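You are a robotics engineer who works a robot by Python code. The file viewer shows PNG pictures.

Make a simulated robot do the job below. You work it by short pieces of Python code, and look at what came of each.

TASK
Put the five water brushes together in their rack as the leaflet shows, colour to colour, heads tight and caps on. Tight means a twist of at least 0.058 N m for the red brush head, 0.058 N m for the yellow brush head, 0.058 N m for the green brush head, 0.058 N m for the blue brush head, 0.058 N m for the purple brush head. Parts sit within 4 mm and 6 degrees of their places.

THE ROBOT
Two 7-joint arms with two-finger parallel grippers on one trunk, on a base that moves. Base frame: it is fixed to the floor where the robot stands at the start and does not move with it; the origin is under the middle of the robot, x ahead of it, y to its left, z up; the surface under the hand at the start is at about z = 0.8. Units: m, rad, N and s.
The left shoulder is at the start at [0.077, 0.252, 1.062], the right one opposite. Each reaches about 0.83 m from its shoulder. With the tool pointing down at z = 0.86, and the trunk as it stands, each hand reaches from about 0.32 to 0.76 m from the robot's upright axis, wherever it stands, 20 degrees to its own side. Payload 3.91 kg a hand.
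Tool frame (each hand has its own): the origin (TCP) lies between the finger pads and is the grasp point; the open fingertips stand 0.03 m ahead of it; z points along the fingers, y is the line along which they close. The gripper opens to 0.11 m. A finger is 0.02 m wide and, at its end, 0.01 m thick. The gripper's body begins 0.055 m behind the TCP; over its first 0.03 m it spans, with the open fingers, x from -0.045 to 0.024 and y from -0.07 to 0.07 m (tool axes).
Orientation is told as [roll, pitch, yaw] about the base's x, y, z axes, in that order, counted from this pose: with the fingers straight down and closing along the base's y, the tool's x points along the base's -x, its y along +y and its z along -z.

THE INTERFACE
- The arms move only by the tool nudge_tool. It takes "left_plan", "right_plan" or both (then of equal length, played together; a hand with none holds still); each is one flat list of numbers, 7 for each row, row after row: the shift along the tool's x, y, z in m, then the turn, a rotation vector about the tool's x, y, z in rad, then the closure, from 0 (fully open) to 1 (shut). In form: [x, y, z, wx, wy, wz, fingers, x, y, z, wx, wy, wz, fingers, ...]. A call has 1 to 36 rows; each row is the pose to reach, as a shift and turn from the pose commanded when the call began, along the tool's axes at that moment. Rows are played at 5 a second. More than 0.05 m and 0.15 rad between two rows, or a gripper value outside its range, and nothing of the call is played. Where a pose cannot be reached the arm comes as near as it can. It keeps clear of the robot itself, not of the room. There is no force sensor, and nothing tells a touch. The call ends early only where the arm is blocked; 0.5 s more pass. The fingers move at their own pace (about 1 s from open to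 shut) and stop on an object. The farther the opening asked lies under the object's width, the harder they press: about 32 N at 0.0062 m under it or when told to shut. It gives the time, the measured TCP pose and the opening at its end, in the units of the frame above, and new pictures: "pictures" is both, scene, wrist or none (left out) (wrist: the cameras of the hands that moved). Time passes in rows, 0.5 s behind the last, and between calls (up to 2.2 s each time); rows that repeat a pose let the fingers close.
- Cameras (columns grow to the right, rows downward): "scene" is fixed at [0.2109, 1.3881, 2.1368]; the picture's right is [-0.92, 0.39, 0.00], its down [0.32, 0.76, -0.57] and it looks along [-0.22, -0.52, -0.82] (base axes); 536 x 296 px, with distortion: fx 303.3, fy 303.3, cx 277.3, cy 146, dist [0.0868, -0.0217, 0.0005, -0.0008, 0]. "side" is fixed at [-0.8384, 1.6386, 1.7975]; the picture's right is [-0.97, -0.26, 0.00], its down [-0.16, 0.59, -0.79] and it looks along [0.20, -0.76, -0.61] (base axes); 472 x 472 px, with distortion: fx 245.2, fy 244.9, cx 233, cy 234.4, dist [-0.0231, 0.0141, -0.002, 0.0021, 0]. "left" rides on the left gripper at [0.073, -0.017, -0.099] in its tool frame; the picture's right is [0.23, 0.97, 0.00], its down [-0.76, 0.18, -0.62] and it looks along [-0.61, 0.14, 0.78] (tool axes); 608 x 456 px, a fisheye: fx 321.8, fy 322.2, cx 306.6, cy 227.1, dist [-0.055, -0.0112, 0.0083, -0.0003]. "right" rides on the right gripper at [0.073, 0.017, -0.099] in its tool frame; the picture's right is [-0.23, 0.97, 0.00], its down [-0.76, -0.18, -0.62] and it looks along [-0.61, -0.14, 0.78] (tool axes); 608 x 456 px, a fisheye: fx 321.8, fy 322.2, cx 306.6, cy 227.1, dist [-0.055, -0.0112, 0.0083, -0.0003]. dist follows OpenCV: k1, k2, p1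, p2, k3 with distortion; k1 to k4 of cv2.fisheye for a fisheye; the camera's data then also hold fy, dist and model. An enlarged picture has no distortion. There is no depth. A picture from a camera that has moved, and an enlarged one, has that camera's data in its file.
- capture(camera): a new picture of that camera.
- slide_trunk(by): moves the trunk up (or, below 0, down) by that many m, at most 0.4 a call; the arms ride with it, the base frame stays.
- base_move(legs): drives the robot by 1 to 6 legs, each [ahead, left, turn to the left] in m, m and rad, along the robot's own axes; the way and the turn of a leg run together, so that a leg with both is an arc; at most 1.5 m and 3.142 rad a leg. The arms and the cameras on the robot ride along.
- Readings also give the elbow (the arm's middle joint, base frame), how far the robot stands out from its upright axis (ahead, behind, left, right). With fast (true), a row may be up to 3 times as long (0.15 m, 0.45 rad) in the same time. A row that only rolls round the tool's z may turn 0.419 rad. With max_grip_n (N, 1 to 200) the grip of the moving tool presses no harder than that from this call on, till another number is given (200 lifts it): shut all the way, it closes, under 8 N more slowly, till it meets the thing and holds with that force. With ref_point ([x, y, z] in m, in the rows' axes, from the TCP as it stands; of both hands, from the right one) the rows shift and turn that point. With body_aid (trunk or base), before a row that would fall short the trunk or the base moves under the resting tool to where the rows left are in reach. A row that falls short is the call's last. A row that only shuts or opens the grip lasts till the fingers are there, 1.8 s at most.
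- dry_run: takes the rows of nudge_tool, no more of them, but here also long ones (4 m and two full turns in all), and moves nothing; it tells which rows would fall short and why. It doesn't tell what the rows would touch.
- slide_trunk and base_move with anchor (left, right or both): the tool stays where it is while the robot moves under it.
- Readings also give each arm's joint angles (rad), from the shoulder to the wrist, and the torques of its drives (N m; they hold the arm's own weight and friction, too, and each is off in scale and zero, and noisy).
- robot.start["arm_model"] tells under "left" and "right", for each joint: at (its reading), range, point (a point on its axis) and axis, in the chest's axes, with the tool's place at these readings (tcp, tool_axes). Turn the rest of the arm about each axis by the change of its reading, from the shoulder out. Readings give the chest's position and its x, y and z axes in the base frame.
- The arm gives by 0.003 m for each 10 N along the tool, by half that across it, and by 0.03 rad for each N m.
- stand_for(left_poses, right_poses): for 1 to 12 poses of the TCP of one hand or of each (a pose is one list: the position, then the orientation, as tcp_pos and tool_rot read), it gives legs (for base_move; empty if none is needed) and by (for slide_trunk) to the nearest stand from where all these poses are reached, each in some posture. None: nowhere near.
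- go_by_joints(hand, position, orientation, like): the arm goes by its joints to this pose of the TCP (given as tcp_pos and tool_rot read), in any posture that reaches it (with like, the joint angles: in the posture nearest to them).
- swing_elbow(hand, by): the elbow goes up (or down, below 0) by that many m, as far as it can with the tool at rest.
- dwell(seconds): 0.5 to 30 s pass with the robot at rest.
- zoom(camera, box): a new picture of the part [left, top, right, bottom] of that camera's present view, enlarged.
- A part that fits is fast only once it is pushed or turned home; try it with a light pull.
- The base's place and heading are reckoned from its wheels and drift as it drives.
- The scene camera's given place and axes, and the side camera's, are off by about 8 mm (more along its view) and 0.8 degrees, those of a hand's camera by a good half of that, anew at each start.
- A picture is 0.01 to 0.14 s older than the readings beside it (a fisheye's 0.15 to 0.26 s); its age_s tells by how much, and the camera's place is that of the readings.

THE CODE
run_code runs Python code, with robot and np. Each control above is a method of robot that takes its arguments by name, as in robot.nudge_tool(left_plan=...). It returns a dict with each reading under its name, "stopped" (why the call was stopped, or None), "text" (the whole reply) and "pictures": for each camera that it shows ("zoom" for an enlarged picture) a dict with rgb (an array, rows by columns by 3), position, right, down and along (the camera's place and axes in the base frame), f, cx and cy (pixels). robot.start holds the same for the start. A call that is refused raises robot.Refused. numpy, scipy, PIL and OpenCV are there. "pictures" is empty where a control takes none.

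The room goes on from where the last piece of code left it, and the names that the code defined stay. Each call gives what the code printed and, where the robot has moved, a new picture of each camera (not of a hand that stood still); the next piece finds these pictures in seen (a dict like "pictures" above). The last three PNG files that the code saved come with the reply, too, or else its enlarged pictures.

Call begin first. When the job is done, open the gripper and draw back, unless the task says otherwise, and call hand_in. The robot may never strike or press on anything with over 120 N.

Request:
begin()

```text
The code runs in /workdir/runs/start0.
t: 0.0
left_tcp_pos: [0.4244, 0.2874, 1.1059]
left_tool_rot: [-0.001, 0.001, 0.0]
left_grip_width: 0.1102
left_joint angles: [0.204, 2.335, 0.742, 1.906, 2.314, -1.545, 0.745]
left_joint torques: [10.55, 6.08, 5.71, -4.78, 0.03, -0.02, 0.07]
left_elbow: [0.1871, 0.477, 1.2813]
right_tcp_pos: [0.4304, -0.039, 1.1113]
right_tool_rot: [0.0, 0.0, 0.0]
right_grip_width: 0.1099
right_joint angles: [2.466, 0.283, -1.237, 1.658, -1.19, 1.946, -1.637]
right_joint torques: [13.59, 0.85, 7.09, -1.76, 0.14, 0.32, 0.06]
right_elbow: [0.3822, -0.3176, 1.1786]
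trunk travel left (down, up): [-0.325, 0.189]
robot x, y, heading: [0.0027, 0.0011, -0.002]
stands out: [0.481, 0.311, 0.559, 0.386]
chest position: [0.0604, 0.0005, 1.0719]
chest axes: [[0.8457, 0.0, -0.5337], [0.0, 1.0, 0.0], [0.5337, 0.0, 0.8457]]
at 0 s; pictures: scene, right, left, side
```

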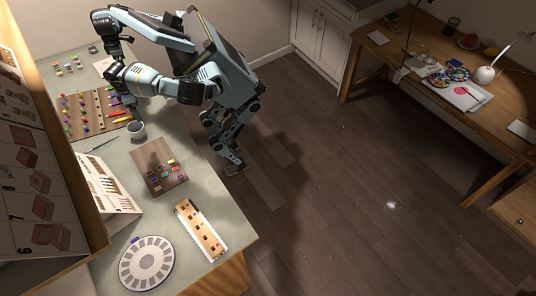

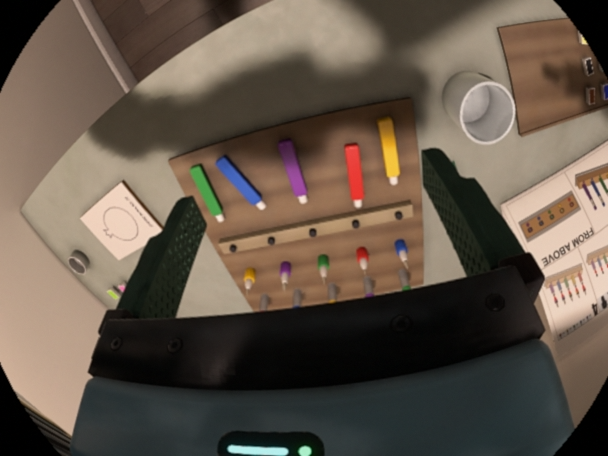

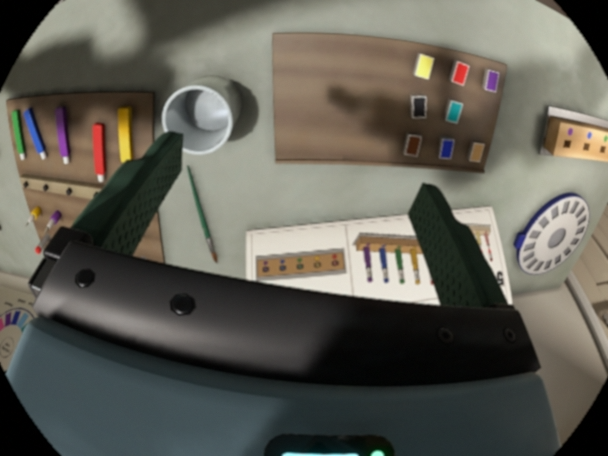

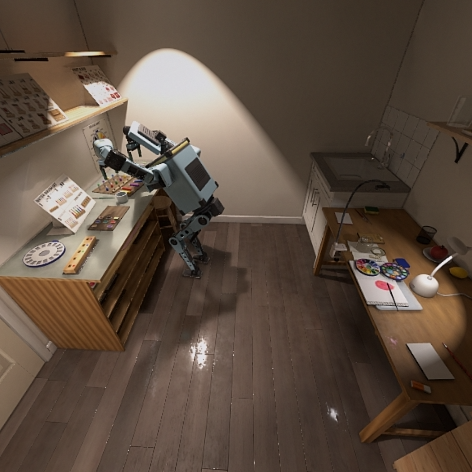

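```python
from PIL import Image
import cv2
def save(p,name): Image.fromarray(p['rgb'] if isinstance(p,dict) else p).save(name)
print(robot.start.keys())
print(robot.start['arm_model'])
a=robot.zoom(camera='side',box=[25,165,105,245]); save(a['pictures']['zoom'],'a.png')
a=robot.zoom(camera='scene',box=[40,50,160,170]); save(a['pictures']['zoom'],'b.png')
a=robot.zoom(camera='right',box=[160,90,440,330]); save(a['pictures']['zoom'],'c.png')
print({k:v for k,v in a['pictures']['zoom'].items() if k!='rgb'}, a['pictures']['zoom']['rgb'].shape)
print({k:v for k,v in robot.start['pictures']['right'].items() if k!='rgb'})
```

```text
dict_keys(['stopped', 'text', 't', 'left_tcp_pos', 'left_tool_rot', 'left_grip_width', 'left_joint angles', 'left_joint torques', 'left_elbow', 'right_tcp_pos', 'right_tool_rot', 'right_grip_width', 'right_joint angles', 'right_joint torques', 'right_elbow', 'trunk travel left (down, up)', 'robot x, y, heading', 'stands out', 'chest position', 'chest axes', 'pictures', 'arm_model'])
{'left': {'at': [0.20403, 2.33473, 0.74142, 1.90573, 2.31396, -1.54497, 0.74613], 'range': [[-1.15192, 2.96706], [-0.40143, 2.56563], [-2.56563, 2.56563], [0.03491, 2.51327], [-2.86234, 2.86234], [-2.00713, 2.00713], [-3.00197, 3.00197]], 'point': [[0.02, 0.182, 0.0], [0.02, 0.252, 0.0], [0.006, 0.3241, 0.0676], [-0.008, 0.4783, 0.2442], [0.0566, 0.4275, 0.306], [0.1892, 0.2857, 0.3832], [0.2186, 0.2857, 0.3367]], 'axis': [[0.0, -1.0, 0.0], [0.9792, 0.0, 0.2027], [0.1402, -0.7221, -0.6774], [0.7693, 0.5101, -0.3846], [-0.6348, 0.6786, -0.3696], [-0.5739, -0.7343, -0.3626], [-0.5336, -0.0005, 0.8457]], 'slides': [False, False, False, False, False, False, False], 'tcp': [0.2906, 0.2858, 0.2225], 'tool_axes': [[-0.8457, 0.0001, -0.5336], [-0.0002, 1.0, 0.0005], [0.5336, 0.0005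, -0.8457]]}, 'right': {'at': [2.46545, 0.28239, -1.23691, 1.65841, -1.19014, 1.94622, -1.63642], 'range': [[-1.15192, 2.96706], [-0.40143, 2.56563], [-2.56563, 2.56563], [0.03491, 2.51327], [-2.86234, 2.86234], [-2.00713, 2.00713], [-3.00197, 3.00197]], 'point': [[0.02, -0.182, 0.0], [0.02, -0.252, 0.0], [0.08, -0.2798, 0.0748], [0.2173, -0.3175, 0.2616], [0.2209, -0.2322, 0.3188], [0.191, -0.0383, 0.3906], [0.2204, -0.0383, 0.3441]], 'axis': [[0.0, -1.0, 0.0], [0.78, 0.0, -0.6258], [0.601, -0.2786, 0.7491], [-0.794, -0.3148, 0.52], [-0.1432, 0.9282, 0.3433], [-0.8435, 0.067, -0.5329], [0.5341, 0.0, -0.8454]], 'slides': [False, False, False, False, False, False, False], 'tcp': [0.2925, -0.0383, 0.2299], 'tool_axes': [[-0.8454, 0.0013, -0.5341], [0.0011, 1.0, 0.0007], [0.5341, 0.0, -0.8454]]}}
{'position': array([ 0.358 , -0.0215,  1.2101]), 'right': array([ 2.294e-01,  9.733e-01, -4.000e-04]), 'down': array([ 0.7602, -0.1789,  0.6245]), 'along': array([ 0.6077, -0.1436, -0.781 ]), 'f': 591.9, 'cx': 320.9, 'cy': 345.6, 'age_s': 0.212} (608, 608, 3)
{'position': array([ 0.358 , -0.0215,  1.2101]), 'right': array([ 2.294e-01,  9.733e-01, -4.000e-04]), 'down': array([ 0.7602, -0.1789,  0.6245]), 'along': array([ 0.6077, -0.1436, -0.781 ]), 'f': 321.8, 'cx': 306.6, 'cy': 227.1, 'fy': 322.2, 'dist': array([-0.055 , -0.0112,  0.0083, -0.0003]), 'model': 'fisheye', 'age_s': 0.212}
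at 0 s; pictures: a.png, b.png, c.png
```

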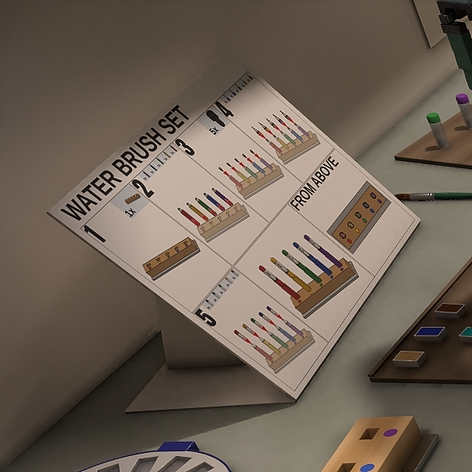

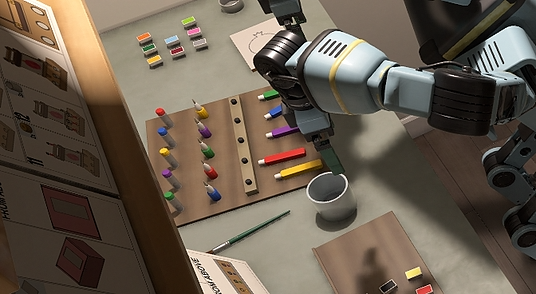

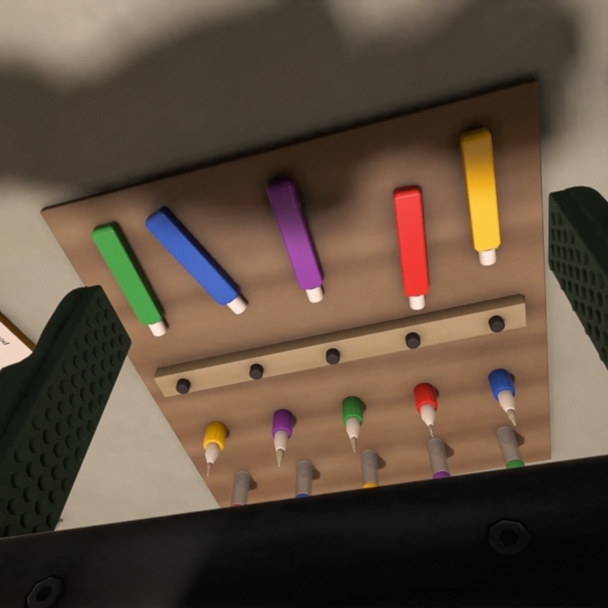

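```python
a=robot.zoom(camera='side',box=[35,175,80,220]); save(a['pictures']['zoom'],'a.png')
a=robot.zoom(camera='left',box=[235,195,515,320]); save(a['pictures']['zoom'],'b.png')
a=robot.zoom(camera='scene',box=[60,140,250,290]); save(a['pictures']['zoom'],'c.png')
```

```text
at 0 s; pictures: a.png, b.png, c.png
```

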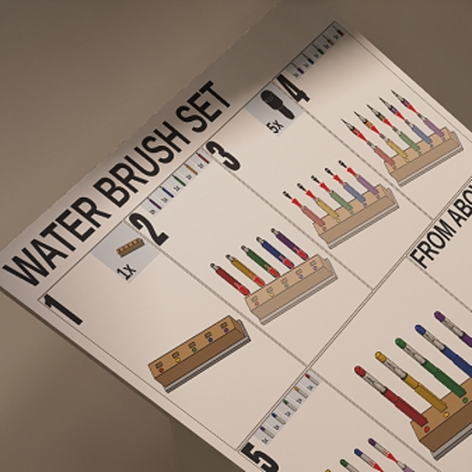

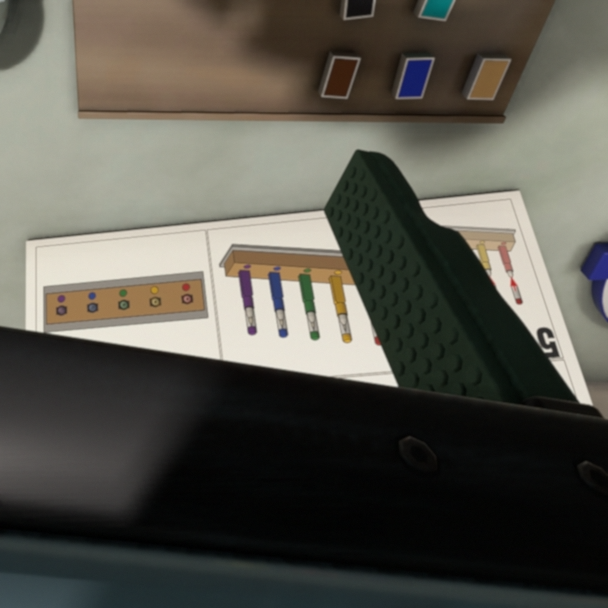

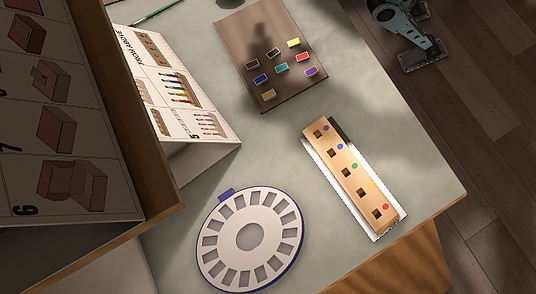

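```python
from scipy.spatial.transform import Rotation as Rot
np.set_printoptions(precision=4,suppress=True,linewidth=160)
R0=np.diag([-1.,1,-1])
def rpy2R(r): return Rot.from_euler('xyz',r).as_matrix()@R0
def R2rpy(R): return Rot.from_matrix(R@R0.T).as_euler('xyz')
def ray(p,u,v):
    fy=p.get('fy',p['f'])
    K=np.array([[p['f'],0,p['cx']],[0,fy,p['cy']],[0,0,1.]])
    pt=np.array([[[u,v]]],float)
    if 'dist' in p and p.get('model')=='fisheye':
        x,y=cv2.fisheye.undistortPoints(pt,K,np.array(p['dist'],float)).ravel()
    elif 'dist' in p:
        x,y=cv2.undistortPoints(pt,K,np.array(p['dist'],float)).ravel()
    else: x,y=(u-p['cx'])/p['f'],(v-p['cy'])/fy
    d=np.array(p['right'])*x+np.array(p['down'])*y+np.array(p['along'])
    return np.array(p['position']),d/np.linalg.norm(d)
def onz(p,u,v,z):
    o,d=ray(p,u,v); return o+d*(z-o[2])/d[2]
def proj(p,X):
    X=np.atleast_2d(X)-np.array(p['position'])
    c=np.stack([X@p['right'],X@p['down'],X@p['along']],1)
    fy=p.get('fy',p['f'])
    K=np.array([[p['f'],0,p['cx']],[0,fy,p['cy']],[0,0,1.]])
    if 'dist' in p and p.get('model')=='fisheye':
        return cv2.fisheye.projectPoints(c[None],np.zeros(3),np.zeros(3),K,np.array(p['dist'],float))[0][0].squeeze()
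    return cv2.projectPoints(c,np.zeros(3),np.zeros(3),K,np.array(p.get('dist',np.zeros(5)),float))[0].squeeze()
def tri(rs):
    A=np.zeros((3,3));b=np.zeros(3)
    for o,d in rs:
        M=np.eye(3)-np.outer(d,d);A+=M;b+=M@o
    X=np.linalg.solve(A,b)
    return X,[round(float(np.linalg.norm(np.cross(X-o,d))),4) for o,d in rs]
S=robot.start['pictures']
print({k:v for k,v in S['scene'].items() if k!='rgb'})
print('rack',tri([ray(S['scene'],176,203),ray(S['side'],91,238)]))
print('rack far end',onz(S['scene'],216,252,0.83), onz(S['scene'],181,204,0.83))
print('cup',tri([ray(S['scene'],135,126),ray(S['left'],198,119),ray(S['right'],487,113)]))
for n,(u,v) in dict(tl=(170,159),tr=(413,97)).items(): print(n,onz(S['right'],u,v,0.80))
print('mat',[onz(S['scene'],u,v,0.8) for u,v in [(53,96),(69,143)]])
print('table',[onz(S['scene'],u,v,0.8) for u,v in [(259,237),(160,110),(172,295),(36,60)]])
print('leaflet',[onz(S['left'],u,v,0.8) for u,v in [(247,231),(493,207)]])
print('leaflet top',tri([ray(S['scene'],100,212),ray(S['side'],33,201)]))
print('shelf',tri([ray(S['scene'],111,246),ray(S['side'],0,148)]))
print('pal',onz(S['scene'],146,263,0.81))
```

```text
{'position': array([0.2109, 1.3881, 2.1368]), 'right': array([-0.92  ,  0.3919,  0.    ]), 'down': array([ 0.323 ,  0.7581, -0.5665]), 'along': array([-0.222 , -0.5212, -0.824 ]), 'f': 303.3, 'cx': 277.3, 'cy': 146.0, 'fy': 303.3, 'dist': array([ 0.0868, -0.0217,  0.0005, -0.0008,  0.    ]), 'model': 'radial', 'age_s': 0.024}
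rack (array([0.4188, 0.6412, 0.7723]), [0.0016, 0.0016])
rack far end [0.304  0.9547 0.83  ] [0.39  0.685 0.83 ]
cup (array([0.4977, 0.1739, 0.8637]), [0.0054, 0.009, 0.0039])
tl [ 0.5015 -0.2679  0.8   ]
tr [0.492  0.0938 0.8   ]
mat [array([ 0.9029, -0.2867,  0.8   ]), array([0.8397, 0.1002, 0.8   ])]
table [array([0.1154, 0.9584, 0.8   ]), array([0.3715, 0.048 , 0.8   ]), array([0.5073, 1.0323, 0.8   ]), array([ 0.9852, -0.6529,  0.8   ])]
leaflet [array([0.6943, 0.2481, 0.8   ]), array([0.5455, 0.6519, 0.8   ])]
leaflet top (array([0.6241, 0.7326, 1.0773]), [0.0003, 0.0003])
shelf (array([0.4381, 0.9584, 1.4309]), [0.0897, 0.0897])
pal [0.5783 0.8742 0.81  ]
at 0 s; pictures: none, as the robot has not moved
```

```python
import time
st={'r':robot.start}
def upd(r):
    st['r']=r
    if r.get('stopped'): print('STOPPED',r['stopped'])
    return r
def pose(h):
    r=st['r']; return np.array(r[h+'_tcp_pos']),rpy2R(r[h+'_tool_rot'])
grip={'left':0.0,'right':0.0}
cmd={h:pose(h) for h in ('left','right')}
def rows_to(h,wps,step=0.04,rstep=0.12,start=None):
    p0,Q0=start if start is not None else cmd[h]
    p,Q=p0,Q0; rows=[]
    for w in wps:
        pt=p if w[0] is None else np.array(w[0],float); Qt=Q if w[1] is None else w[1]; g=w[2]
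        s=w[3] if len(w)>3 else step
        rv=Rot.from_matrix(Q.T@Qt).as_rotvec()
        n=max(1,int(np.ceil(max(np.linalg.norm(pt-p)/s,np.linalg.norm(rv)/rstep)-1e-6)))
        for i in range(1,n+1):
            pi=p+(pt-p)*i/n; Qi=Q@Rot.from_rotvec(rv*i/n).as_matrix()
            rows.append(list(Q0.T@(pi-p0))+list(Rot.from_matrix(Q0.T@Qi).as_rotvec())+[g])
        p,Q=pt,Qt
    return rows,(p,Q)
def go(h,p=None,Q=None,g=None,step=0.04,rstep=0.12,pics='none',dry=False,**kw):
    if g is None: g=grip[h]
    rows,end=rows_to(h,[(p,Q,g)],step,rstep)
    flat=[float(x) for r in rows for x in r]
    if dry: return robot.dry_run(**{h+'_plan':flat})['text']
    r=upd(robot.nudge_tool(**{h+'_plan':flat},pictures=pics,**kw)); grip[h]=g
    pm,Qm=pose(h)
    e=np.linalg.norm(pm-end[0]); er=np.linalg.norm(Rot.from_matrix(Qm.T@end[1]).as_rotvec())
    if e>0.004 or er>0.04 or r.get('stopped'): print('OFF',e,er,r['text'][:400]); cmd[h]=(pm,Qm)
    else: cmd[h]=end
    return r
def yawR(yaw,tilt=0): return rpy2R([0,-np.radians(tilt),np.radians(yaw)])
print(go('left',[0.40,0.40,1.12],yawR(15,28),dry=True))
r=go('left',[0.40,0.40,1.12],yawR(15,28),pics='wrist')
print(r['text'])
```

```text
every row is in reach
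t: 1.5
left_tcp_pos: [0.3993, 0.3978, 1.1218]
left_tool_rot: [-0.002, -0.49, 0.261]
left_grip_width: 0.1102
left_joint angles: [0.663, 1.897, 0.532, 2.176, 1.81, -1.592, 0.974]
left_joint torques: [5.69, 10.99, 5.47, -3.65, -0.44, 0.16, 0.08]
left_elbow: [0.088, 0.5622, 1.185]
right_tcp_pos: [0.4303, -0.0388, 1.1113]
right_tool_rot: [0.0, 0.0, 0.0]
right_grip_width: 0.1099
right_joint angles: [2.466, 0.283, -1.237, 1.658, -1.19, 1.946, -1.637]
right_joint torques: [13.77, 0.72, 6.74, -1.88, 0.11, 0.39, -0.08]
right_elbow: [0.3829, -0.318, 1.1786]
left joints allow a turn about the tool's z of: [4.014, -2.094]
trunk travel left (down, up): [-0.325, 0.189]
robot x, y, heading: [0.0027, 0.0011, -0.002]
stands out: [0.481, 0.312, 0.64, 0.386]
chest position: [0.0604, 0.0007, 1.072]
chest axes: [[0.8457, -0.0001, -0.5336], [0.0001, 1.0, -0.0002], [0.5336, 0.0001, 0.8457]]
at 2 s; pictures: scene, left, side
```

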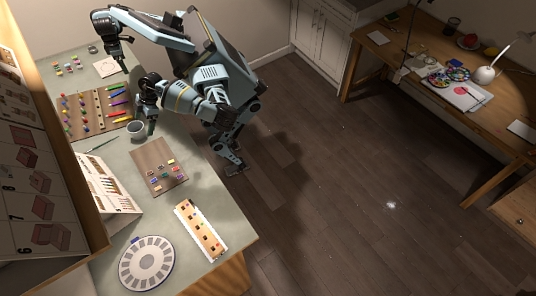

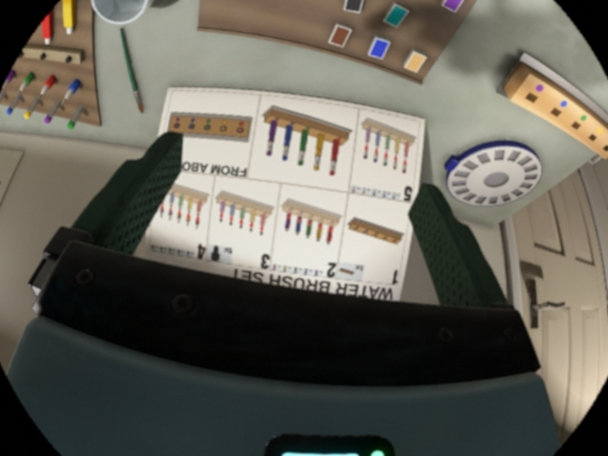

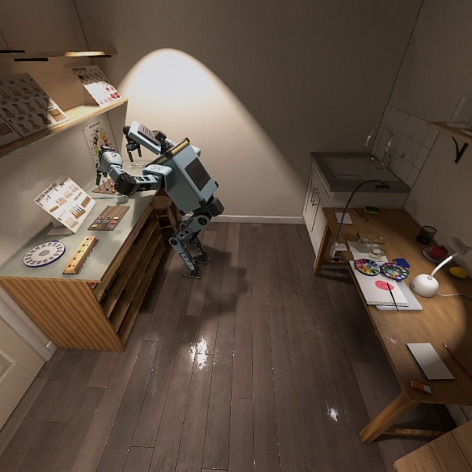

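```python
r=go('left',[0.42,0.41,1.12],yawR(15,38),pics='wrist')
def zm(cam,box,name=None,rot=False):
    p=robot.zoom(camera=cam,box=[int(round(b)) for b in box])['pictures']['zoom']
    if name: save(p['rgb'][::-1,::-1].copy() if rot else p['rgb'],name)
    return p
z=zm('left',[150,30,430,270],'a.png',True)
z=zm('left',[170,110,300,240],'b.png',True)
z=zm('left',[280,110,410,240],'c.png',True)
```

```text
at 2 s; pictures: scene, left, side, a.png, b.png, c.png
```

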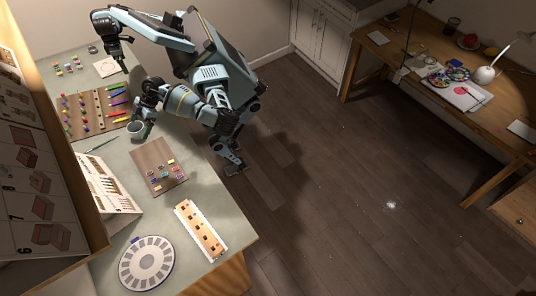

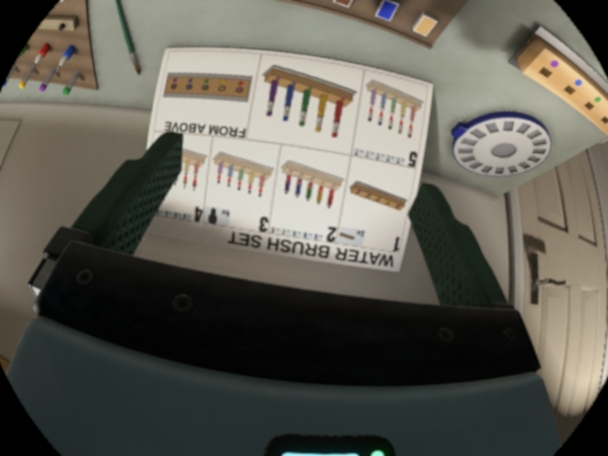

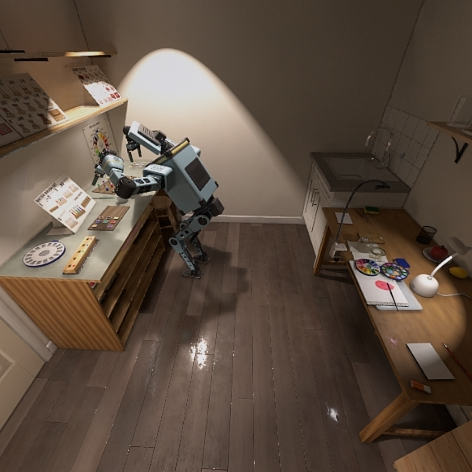

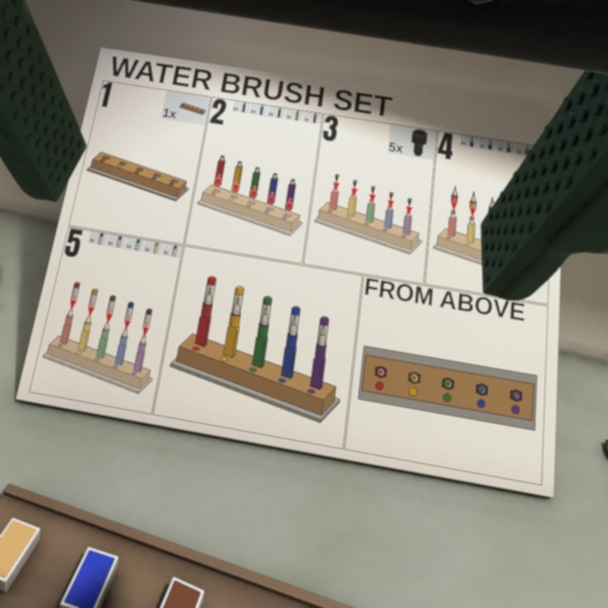

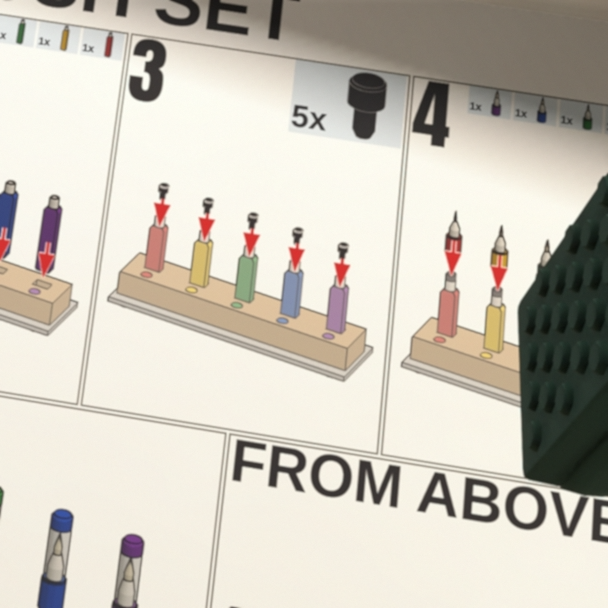

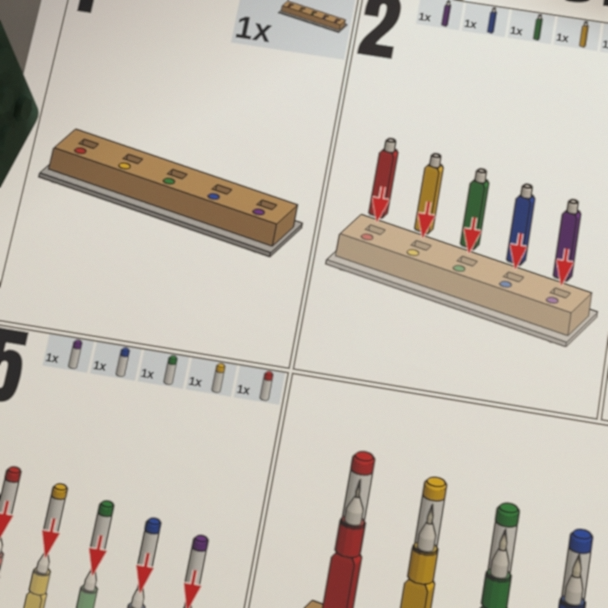

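```python
z=zm('left',[255,45,365,155],'a.png',True)
r=go('left',[0.45,0.36,1.09],yawR(10,38),pics='wrist')
z=zm('left',[175,110,285,220],'b.png',True)
z=zm('left',[180,10,300,130],'c.png',True)
```

```text
at 3 s; pictures: scene, left, side, a.png, b.png, c.png
```

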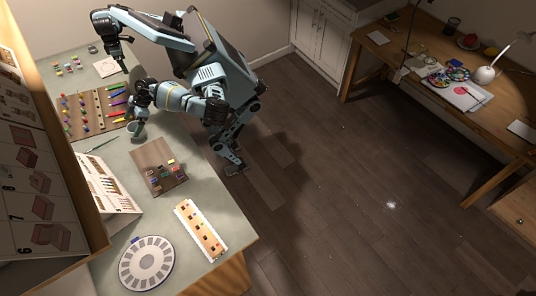

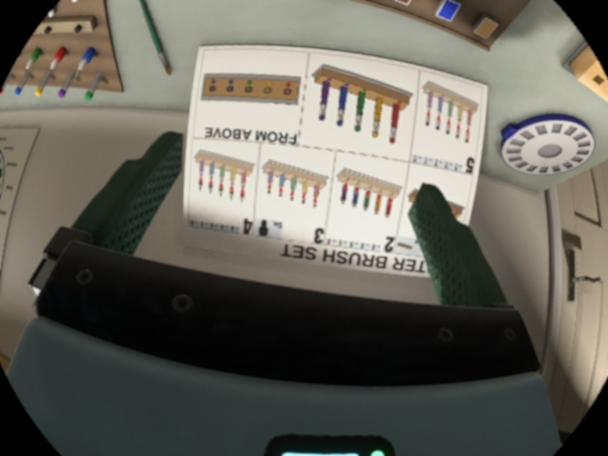

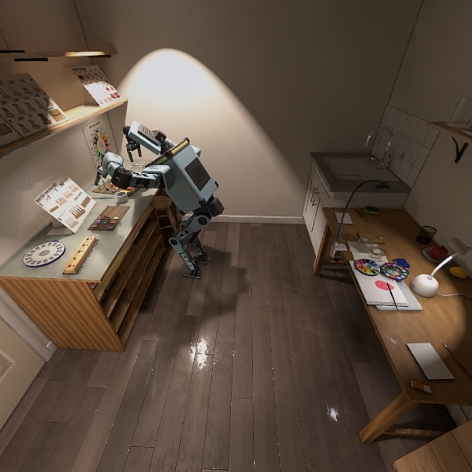

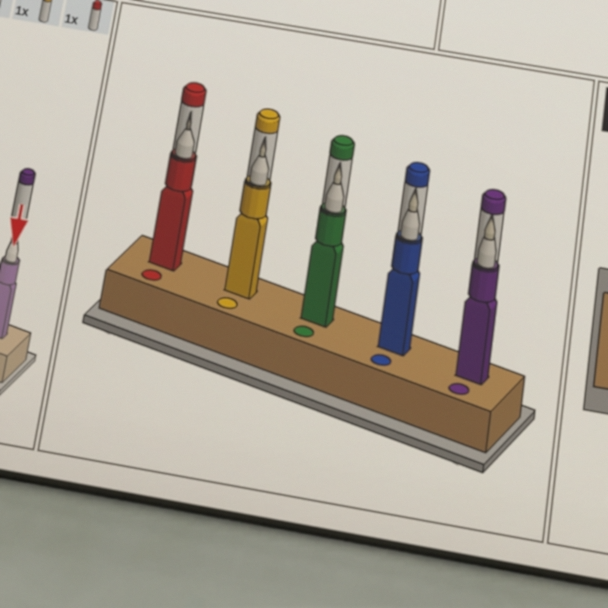

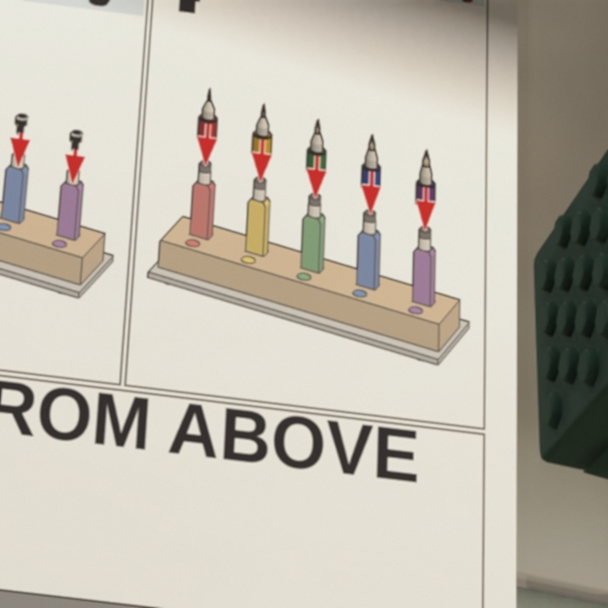

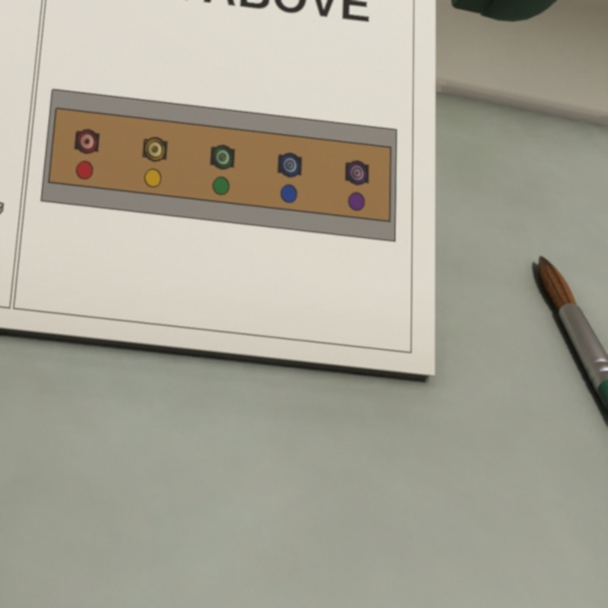

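```python
r=go('left',[0.38,0.36,1.12],yawR(10,0))
print(go('right',[0.62,-0.08,1.0],yawR(0,0),dry=True))
r=go('right',[0.62,-0.08,1.0],yawR(0,0),pics='wrist')
print(r['text'])
z=zm('right',[170,30,430,290],'a.png',True)
```

```text
every row is in reach
t: 6.5
left_tcp_pos: [0.3786, 0.3581, 1.1213]
left_tool_rot: [-0.001, -0.002, 0.171]
left_grip_width: 0.1102
left_joint angles: [0.435, 2.135, 0.607, 1.963, 2.262, -1.712, 0.831]
left_joint torques: [8.04, 8.82, 5.64, -4.31, 0.02, 0.0, 0.07]
left_elbow: [0.125, 0.5255, 1.2472]
right_tcp_pos: [0.6189, -0.081, 1.0005]
right_tool_rot: [0.0, 0.0, 0.002]
right_grip_width: 0.1099
right_joint angles: [2.374, 0.204, -1.583, 1.052, -1.384, 1.717, -2.279]
right_joint torques: [18.2, 0.55, 6.65, -1.8, 0.03, 0.27, -0.04]
right_elbow: [0.4002, -0.2902, 1.14]
right joints allow a turn about the tool's z of: [5.411, -0.698]
trunk travel left (down, up): [-0.325, 0.189]
robot x, y, heading: [0.0027, 0.0011, -0.002]
stands out: [0.671, 0.312, 0.605, 0.358]
chest position: [0.0598, -0.0004, 1.0716]
chest axes: [[0.8455, 0.0, -0.534], [0.0, 1.0, 0.0], [0.534, 0.0, 0.8455]]
at 7 s; pictures: scene, right, left, side, a.png
```

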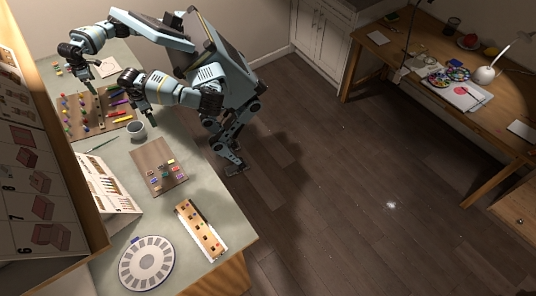

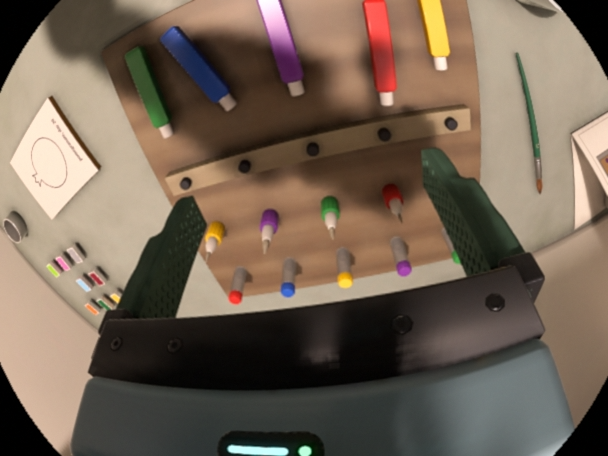

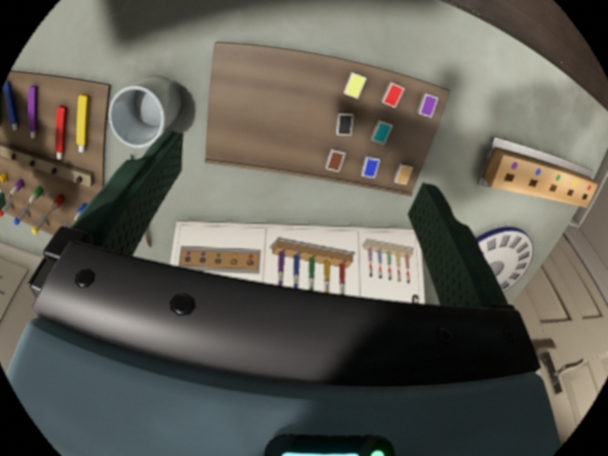

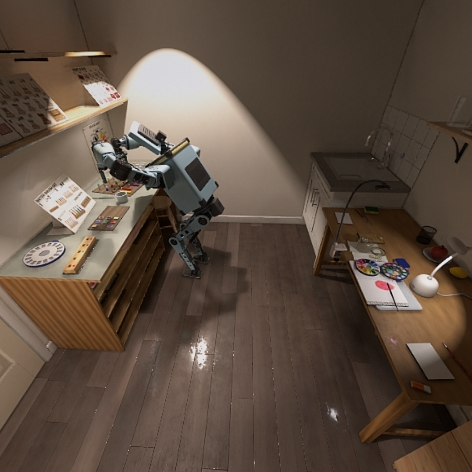

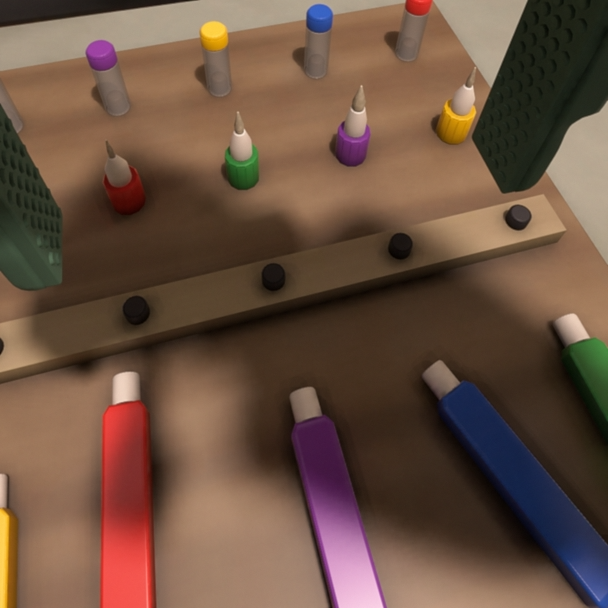

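```python
P1=seen['right']; P0=S['right']
pl0=[(233,247),(271,240),(313,232),(356,224),(399,216)]
pl1=[(186,183),(244,166),(313,149),(384,134),(450,123)]
plugs=[]
for a,b in zip(pl0,pl1):
    X,e=tri([ray(P0,*a),ray(P1,*b)]); print(X,e); plugs.append(X)
for a,b in zip([(250,274),(286,268),(323,261),(363,254)],[(215,231),(269,219),(331,206),(393,195)]):
    print('head',tri([ray(P0,*a),ray(P1,*b)]))
for b in [(235,297),(288,290),(345,282),(404,268)]: print('cap',onz(P1,*b,0.85))
t=time.time()
z=zm('right',[263,99,364,200],'a.png',True)
print(time.time()-t,{k:v for k,v in z.items() if k!='rgb'})
z=zm('right',[280,190,381,291],'b.png',True)
z=zm('right',[245,0,346,101],'c.png',True)
```

```text
[ 0.6764 -0.2243  0.8184] [0.0006, 0.0006]
[ 0.6735 -0.1551  0.821 ] [0.0002, 0.0002]
[ 0.6713 -0.0853  0.8227] [0.0, 0.0]
[ 0.6672 -0.0172  0.8273] [0.0001, 0.0001]
[0.6644 0.0498 0.83  ] [0.0006, 0.0006]
head (array([ 0.7476, -0.2195,  0.8158]), [0.0004, 0.0004])
head (array([ 0.7445, -0.1505,  0.8177]), [0.0006, 0.0006])
head (array([ 0.7426, -0.0824,  0.8177]), [0.001, 0.001])
head (array([ 0.7445, -0.0134,  0.8157]), [0.0004, 0.0004])
cap [ 0.8288 -0.2206  0.85  ]
cap [ 0.8286 -0.151   0.85  ]
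cap [ 0.8302 -0.0824  0.85  ]
cap [ 0.8246 -0.0114  0.85  ]
1.7144758701324463 {'position': array([ 0.5463, -0.0623,  1.0995]), 'right': array([0.2273, 0.9738, 0.0001]), 'down': array([ 0.7614, -0.1778,  0.6234]), 'along': array([ 0.6071, -0.1416, -0.7819]), 'f': 1758.3, 'cx': 262.2, 'cy': 756.3, 'age_s': 0.198}
at 7 s; pictures: a.png, b.png, c.png
```

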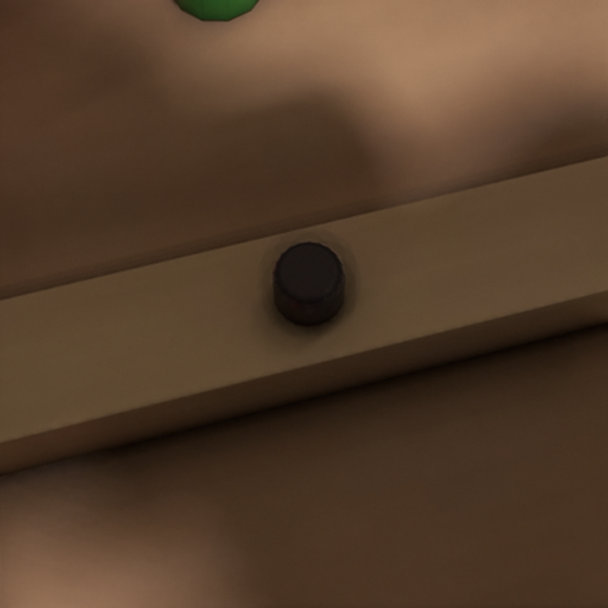

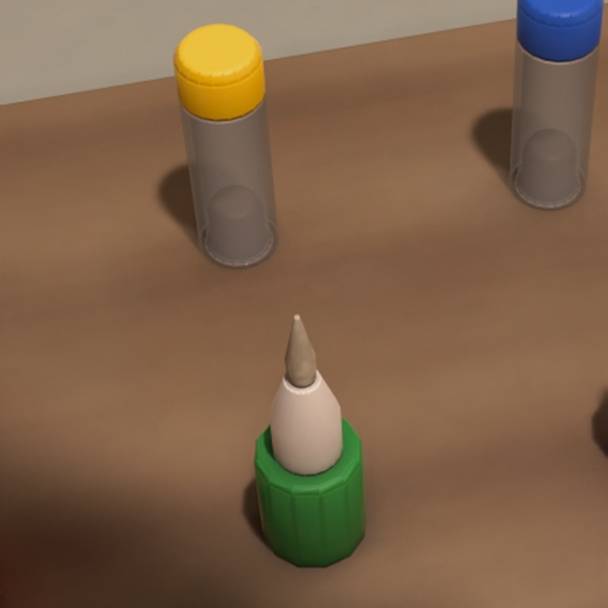

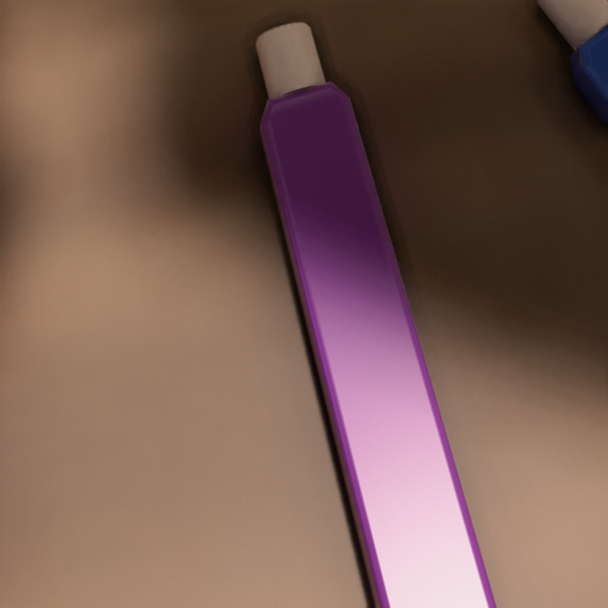

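```python
import pickle
CAM={'right':dict(t=np.array([0.073,0.017,-0.099])),'left':dict(t=np.array([0.073,-0.017,-0.099]))}
for h in CAM:
    p=S[h]; pt,Q=np.array(robot.start[h+'_tcp_pos']),rpy2R(robot.start[h+'_tool_rot'])
    CAM[h]['t0']=Q.T@(p['position']-pt); M=Q.T@np.stack([p['right'],p['down'],p['along']],1)
    CAM[h]['R0']=Rot.from_matrix(M).as_matrix(); CAM[h]['dt']=np.zeros(3); CAM[h]['dr']=np.zeros(3)
    print(h,CAM[h]['t0'],CAM[h]['R0'])
def fix(p,h='right',dt=None,dr=None):
    """picture with the calibrated camera place; also gives the tool pose that belongs to it"""
    c=CAM[h]; dt=c['dt'] if dt is None else dt; dr=c['dr'] if dr is None else dr
    raw=p.get('raw',p)
    M=Rot.from_matrix(np.stack([raw['right'],raw['down'],raw['along']],1)).as_matrix()
    Q=M@c['R0'].T; tcp=raw['position']-Q@c['t0']
    M2=M@Rot.from_rotvec(dr).as_matrix()
    q=dict(raw); q.update(raw=raw,position=raw['position']+Q@dt,right=M2[:,0],down=M2[:,1],along=M2[:,2],Q=Q,tcp=tcp,h=h)
    return q
def campic(h='right',ps=None):
    pt,Q=ps if ps is not None else pose(h); c=CAM[h]; M=Q@c['R0']
    p={k:S[h][k] for k in ('f','fy','cx','cy','dist','model')}
    p.update(position=pt+Q@c['t0'],right=M[:,0],down=M[:,1],along=M[:,2])
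    return fix(p,h)
def zat(X,h='right',size=101,name=None,rot=True):
    u,v=proj(campic(h),X)
    u=np.clip(u,size/2,608-size/2-1); v=np.clip(v,size/2,456-size/2-1)
    l,t=int(round(u-size/2)),int(round(v-size/2))
    return fix(zm(h,[l,t,l+size,t+size],name,rot),h)
def visible(X,h='right',ps=None):
    u,v=proj(campic(h,ps),X)
    if not(45<u<565 and 20<v<275) or np.hypot(u-306,v-227)>290: return False
    if h=='right':
        if 100<u<220 and v>180: return False
        if 408<u<560 and v>135 and (v>135+(u-450)*1.0): return False
    else:
        if 50<u<195 and v>120 and v>120+(160-u): return False
        if 395<u and v>170: return False
        if v>245: return False
    return True
LM={f'p{i}':np.array([0.671-0.002*(i-2),-0.085+0.069*(i-2),0.823]) for i in range(5)}
for c,y in zip(['red','blue','yellow','purple','green'],[-0.2206,-0.151,-0.0824,-0.0114,0.057]): LM[c]=np.array([0.828,y,0.85])
views=[([0.62,-0.08,1.0],[0,0,0]),([0.66,-0.15,0.96],[0,0,0.0]),([0.60,-0.03,0.95],[0,-0.3,0.0]),([0.62,-0.18,0.95],[0.3,-0.2,0]),
       ([0.62,0.0,0.96],[-0.3,-0.15,0]),([0.66,-0.02,0.96],[0,0,-0.6]),([0.68,-0.1,0.96],[0,0,-1.3]),([0.69,-0.10,0.96],[0,0,-2.2]),([0.69,-0.08,0.96],[0,0,-3.0]),
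       ([0.66,-0.15,0.96],[0,0,0.55])]
for p,rp in views:
    print(p,rp,[k for k,X in LM.items() if visible(X,ps=(np.array(p),rpy2R(rp)))], go('right',p,rpy2R(rp),dry=True)[:200])
```

```text
right [ 0.0724  0.0175 -0.0988] [[-0.2294 -0.7603 -0.6078]
 [ 0.9733 -0.1789 -0.1436]
 [ 0.0004 -0.6245  0.781 ]]
left [ 0.0741 -0.0185 -0.0988] [[ 0.2263 -0.7616 -0.6072]
 [ 0.9741  0.1767  0.1415]
 [-0.0005 -0.6235  0.7819]]
[0.62, -0.08, 1.0] [0, 0, 0] ['p1', 'p2', 'p3', 'p4', 'purple'] every row is in reach
[0.66, -0.15, 0.96] [0, 0, 0.0] ['p0', 'p1', 'p2', 'p3', 'p4'] every row is in reach
[0.6, -0.03, 0.95] [0, -0.3, 0.0] ['p1', 'p2', 'p3', 'p4', 'yellow', 'purple'] every row is in reach
[0.62, -0.18, 0.95] [0.3, -0.2, 0] ['p0', 'p1', 'p2', 'p3', 'p4', 'blue', 'yellow'] every row is in reach
[0.62, 0.0, 0.96] [-0.3, -0.15, 0] ['p0', 'p1', 'p2', 'p3', 'p4', 'blue', 'yellow', 'purple'] every row is in reach
[0.66, -0.02, 0.96] [0, 0, -0.6] ['p1', 'p2', 'p3', 'p4'] every row is in reach
[0.68, -0.1, 0.96] [0, 0, -1.3] ['p0', 'p1', 'p2', 'yellow', 'purple'] every row is in reach
[0.69, -0.1, 0.96] [0, 0, -2.2] ['p0', 'p1', 'p2', 'p3', 'p4', 'red', 'blue'] every row is in reach
[0.69, -0.08, 0.96] [0, 0, -3.0] ['p0', 'p1', 'p2', 'p3', 'p4'] every row is in reach
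[0.66, -0.15, 0.96] [0, 0, 0.55] ['p0', 'p1', 'p2'] every row is in reach
at 7 s; pictures: scene, side
```

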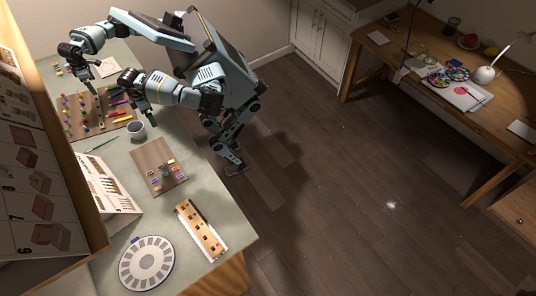

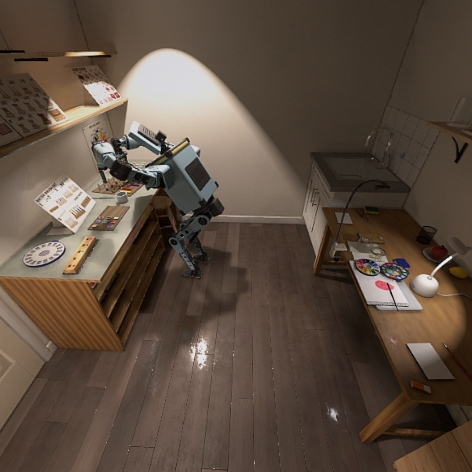

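```python
cal=[]
def collect(p,rp):
    r=go('right',p,rpy2R(rp)); r=upd(robot.dwell(seconds=0.6))
    ks=[k for k,X in LM.items() if visible(X)]
    pk=[k for k in ks if k[0]=='p' and k!='purple']; ck=[k for k in ks if k not in pk]
    use=list(dict.fromkeys([pk[0],pk[len(pk)//2],pk[-1]]+ck[:1]+ck[-1:]))
    zs={k:zat(LM[k]) for k in use}
    cal.append(dict(cmd=(np.array(p),rpy2R(rp)),read=pose('right'),z=zs,q=r['right_joint angles']))
    z=zs[use[0]]
    print(use,'read-cmd',(pose('right')[0]-p)*1000,'cam-cmd',(z['tcp']-p)*1000,'rot',Rot.from_matrix(rpy2R(rp).T@pose('right')[1]).as_rotvec(),Rot.from_matrix(rpy2R(rp).T@z['Q']).as_rotvec())
for p,rp in views[:5]: collect(p,rp)
```

```text
['p1', 'p3', 'p4', 'purple'] read-cmd [-1.  -0.9  0.8] cam-cmd [-1.2908  0.4212  0.8678] rot [0. 0. 0.] [-0.0012  0.0002 -0.0015]
['p0', 'p2', 'p4'] read-cmd [-1.8  2.4  0.3] cam-cmd [-3.7363  0.4338 -0.4057] rot [0. 0. 0.] [-0.0002  0.0014 -0.0002]
['p1', 'p3', 'p4', 'yellow', 'purple'] read-cmd [-0.7 -0.4  1.3] cam-cmd [-2.5355 -1.7692  1.1424] rot [-0.0001  0.003   0.0029] [-0.0001  0.0058 -0.0017]
['p0', 'p2', 'p4', 'blue', 'yellow'] read-cmd [-1.5  3.  -0.4] cam-cmd [-1.4342  2.2508 -0.2681] rot [ 0.0014 -0.0025  0.0013] [ 0.0021 -0.0013 -0.0016]
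['p0', 'p2', 'p4', 'blue', 'purple'] read-cmd [0.2 1.1 0.4] cam-cmd [ 0.3619 -1.7971  0.6951] rot [-0.005   0.0038 -0.0012] [-0.002   0.0035 -0.0017]
at 15 s; pictures: scene, right, side, 069_zoom.png, 070_zoom.png, 071_zoom.png
```

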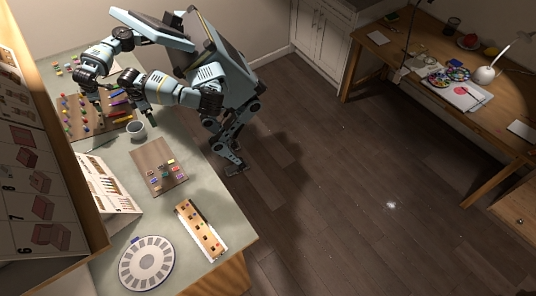

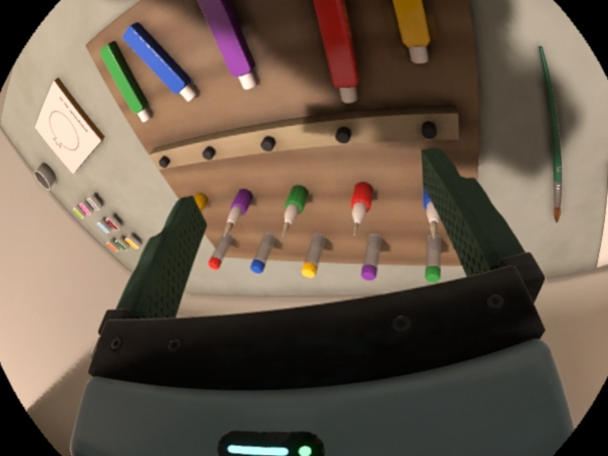

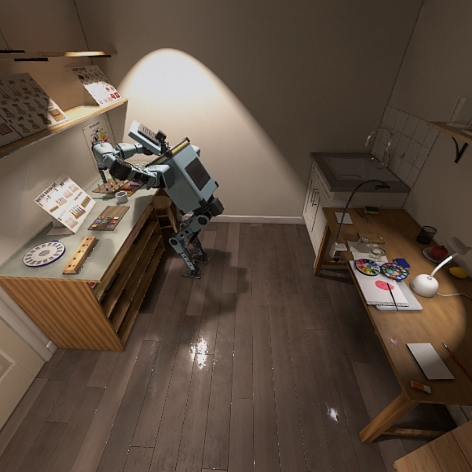

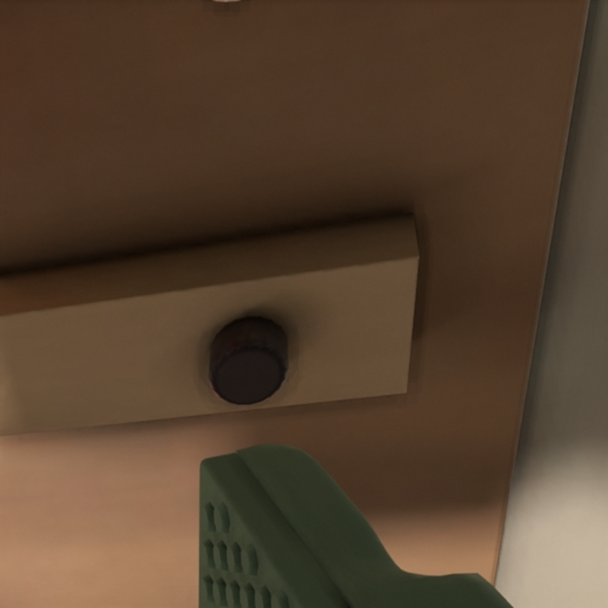

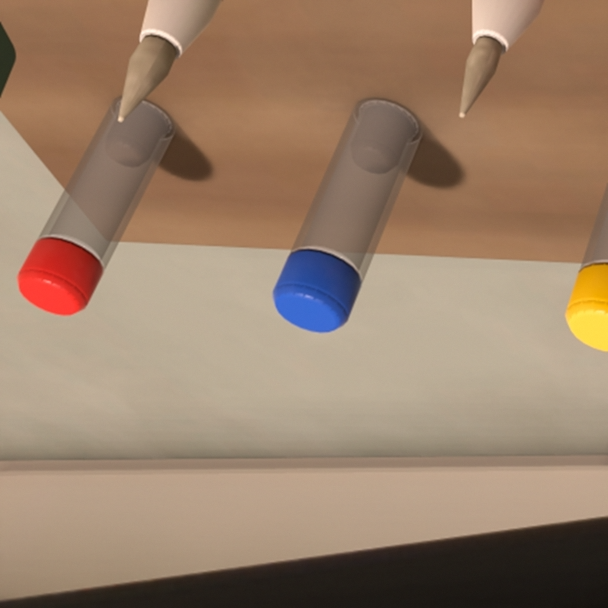

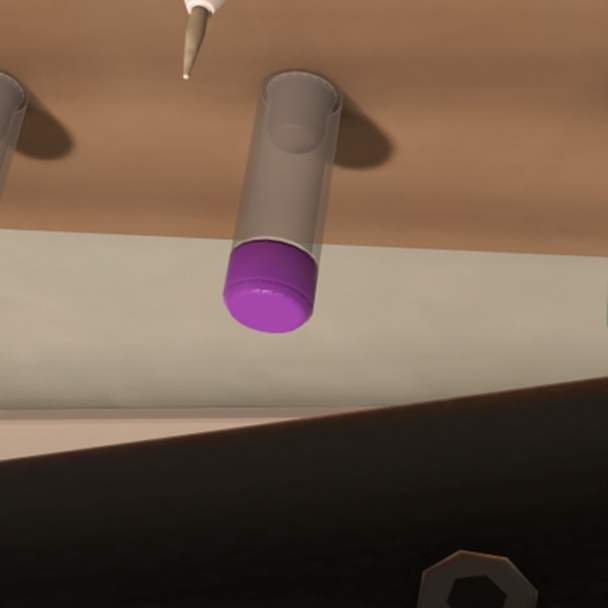

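```python
for p,rp in [views[9]]+views[5:9]: collect(p,rp)
def montage(ims,n=8,s=150):
    ims=[cv2.resize(i,(s,s),interpolation=cv2.INTER_AREA) for i in ims]
    while len(ims)%n: ims.append(np.zeros((s,s,3),np.uint8))
    return np.vstack([np.hstack(ims[i:i+n]) for i in range(0,len(ims),n)])
save(montage([z['rgb'] for c in cal for z in c['z'].values()]),'a.png')
print(st['r']['text'])
```

```text
OFF 0.005239274758971876 0.00894426713971317 t: 16.7
left_tcp_pos: [0.3787, 0.3583, 1.1224]
left_tool_rot: [-0.001, -0.002, 0.171]
left_grip_width: 0.1102
left_joint angles: [0.436, 2.135, 0.613, 1.958, 2.264, -1.717, 0.831]
left_joint torques: [8.37, 9.62, 5.87, -4.45, 0.09, -0.07, 0.04]
left_elbow: [0.1257, 0.5234, 1.2468]
right_tcp_pos: [0.6605, -0.1448, 0.9604]
right_tool_rot: [-0.004, 0.0, 0.542]
right_grip_width: 0.1099
right_joint ang
['p0', 'p1', 'p2'] read-cmd [0.3 5.2 0.2] cam-cmd [-0.9214  2.1973  1.2618] rot [0.006 0.    0.008] [0.0043 0.0016 0.0054]
['p1', 'p3', 'p4'] read-cmd [-0.7 -3.7 -0.7] cam-cmd [-0.4326 -4.3095  0.6007] rot [ 0.    -0.002  0.002] [0.0019 0.0005 0.0011]
['p0', 'p1', 'p2', 'yellow', 'purple'] read-cmd [-1.4 -3.1 -0.4] cam-cmd [-2.8923 -1.7567 -0.2696] rot [ 0.002 -0.001  0.003] [0.0007 0.0011 0.0014]
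OFF 0.004023679907746135 0.009537973146843794 t: 24.5
left_tcp_pos: [0.3784, 0.3583, 1.1224]
left_tool_rot: [-0.001, -0.002, 0.171]
left_grip_width: 0.1102
left_joint angles: [0.436, 2.136, 0.613, 1.958, 2.264, -1.717, 0.831]
left_joint torques: [8.12, 9.14, 5.66, -4.25, 0.03, 0.0, 0.07]
left_elbow: [0.1257, 0.5234, 1.2468]
right_tcp_pos: [0.6893, -0.1039, 0.9607]
right_tool_rot: [0.003, -0.001, -2.209]
right_grip_width: 0.1099
right_joint an
['p0', 'p2', 'p4', 'red', 'blue'] read-cmd [-0.7 -3.9  0.8] cam-cmd [-0.3416 -3.5521  0.642 ] rot [-0.001  0.001  0.004] [-0.0012  0.0005  0.0002]
['p0', 'p2', 'p4'] read-cmd [-0.7  1.1 -1.2] cam-cmd [ 0.4543  0.8521 -0.3494] rot [ 0.004  0.001 -0.006] [ 0.0019 -0.0003 -0.0072]
t: 27.6
left_tcp_pos: [0.3784, 0.3582, 1.1224]
left_tool_rot: [-0.001, -0.002, 0.171]
left_grip_width: 0.1102
left_joint angles: [0.433, 2.135, 0.611, 1.962, 2.262, -1.714, 0.831]
left_joint torques: [8.39, 9.13, 5.71, -4.38, 0.04, -0.03, 0.07]
left_elbow: [0.1282, 0.5238, 1.2493]
right_tcp_pos: [0.6893, -0.0789, 0.9588]
right_tool_rot: [-0.004, 0.001, -2.994]
right_grip_width: 0.1099
right_joint angles: [2.276, -0.147, -1.562, 0.262, -1.52, 1.702, 0.267]
right_joint torques: [19.83, 1.25, 1.8, -0.51, 0.09, 0.26, 0.01]
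right_elbow: [0.4006, -0.1736, 1.1062]
trunk travel left (down, up): [-0.325, 0.189]
robot x, y, heading: [0.0027, 0.0011, -0.002]
stands out: [0.791, 0.312, 0.605, 0.315]
chest position: [0.0603, -0.0008, 1.0728]
chest axes: [[0.8452, 0.0, -0.5344], [0.0, 1.0, 0.0001], [0.5344, -0.0001, 0.8452]]
at 28 s; pictures: scene, right, side, a.png
```

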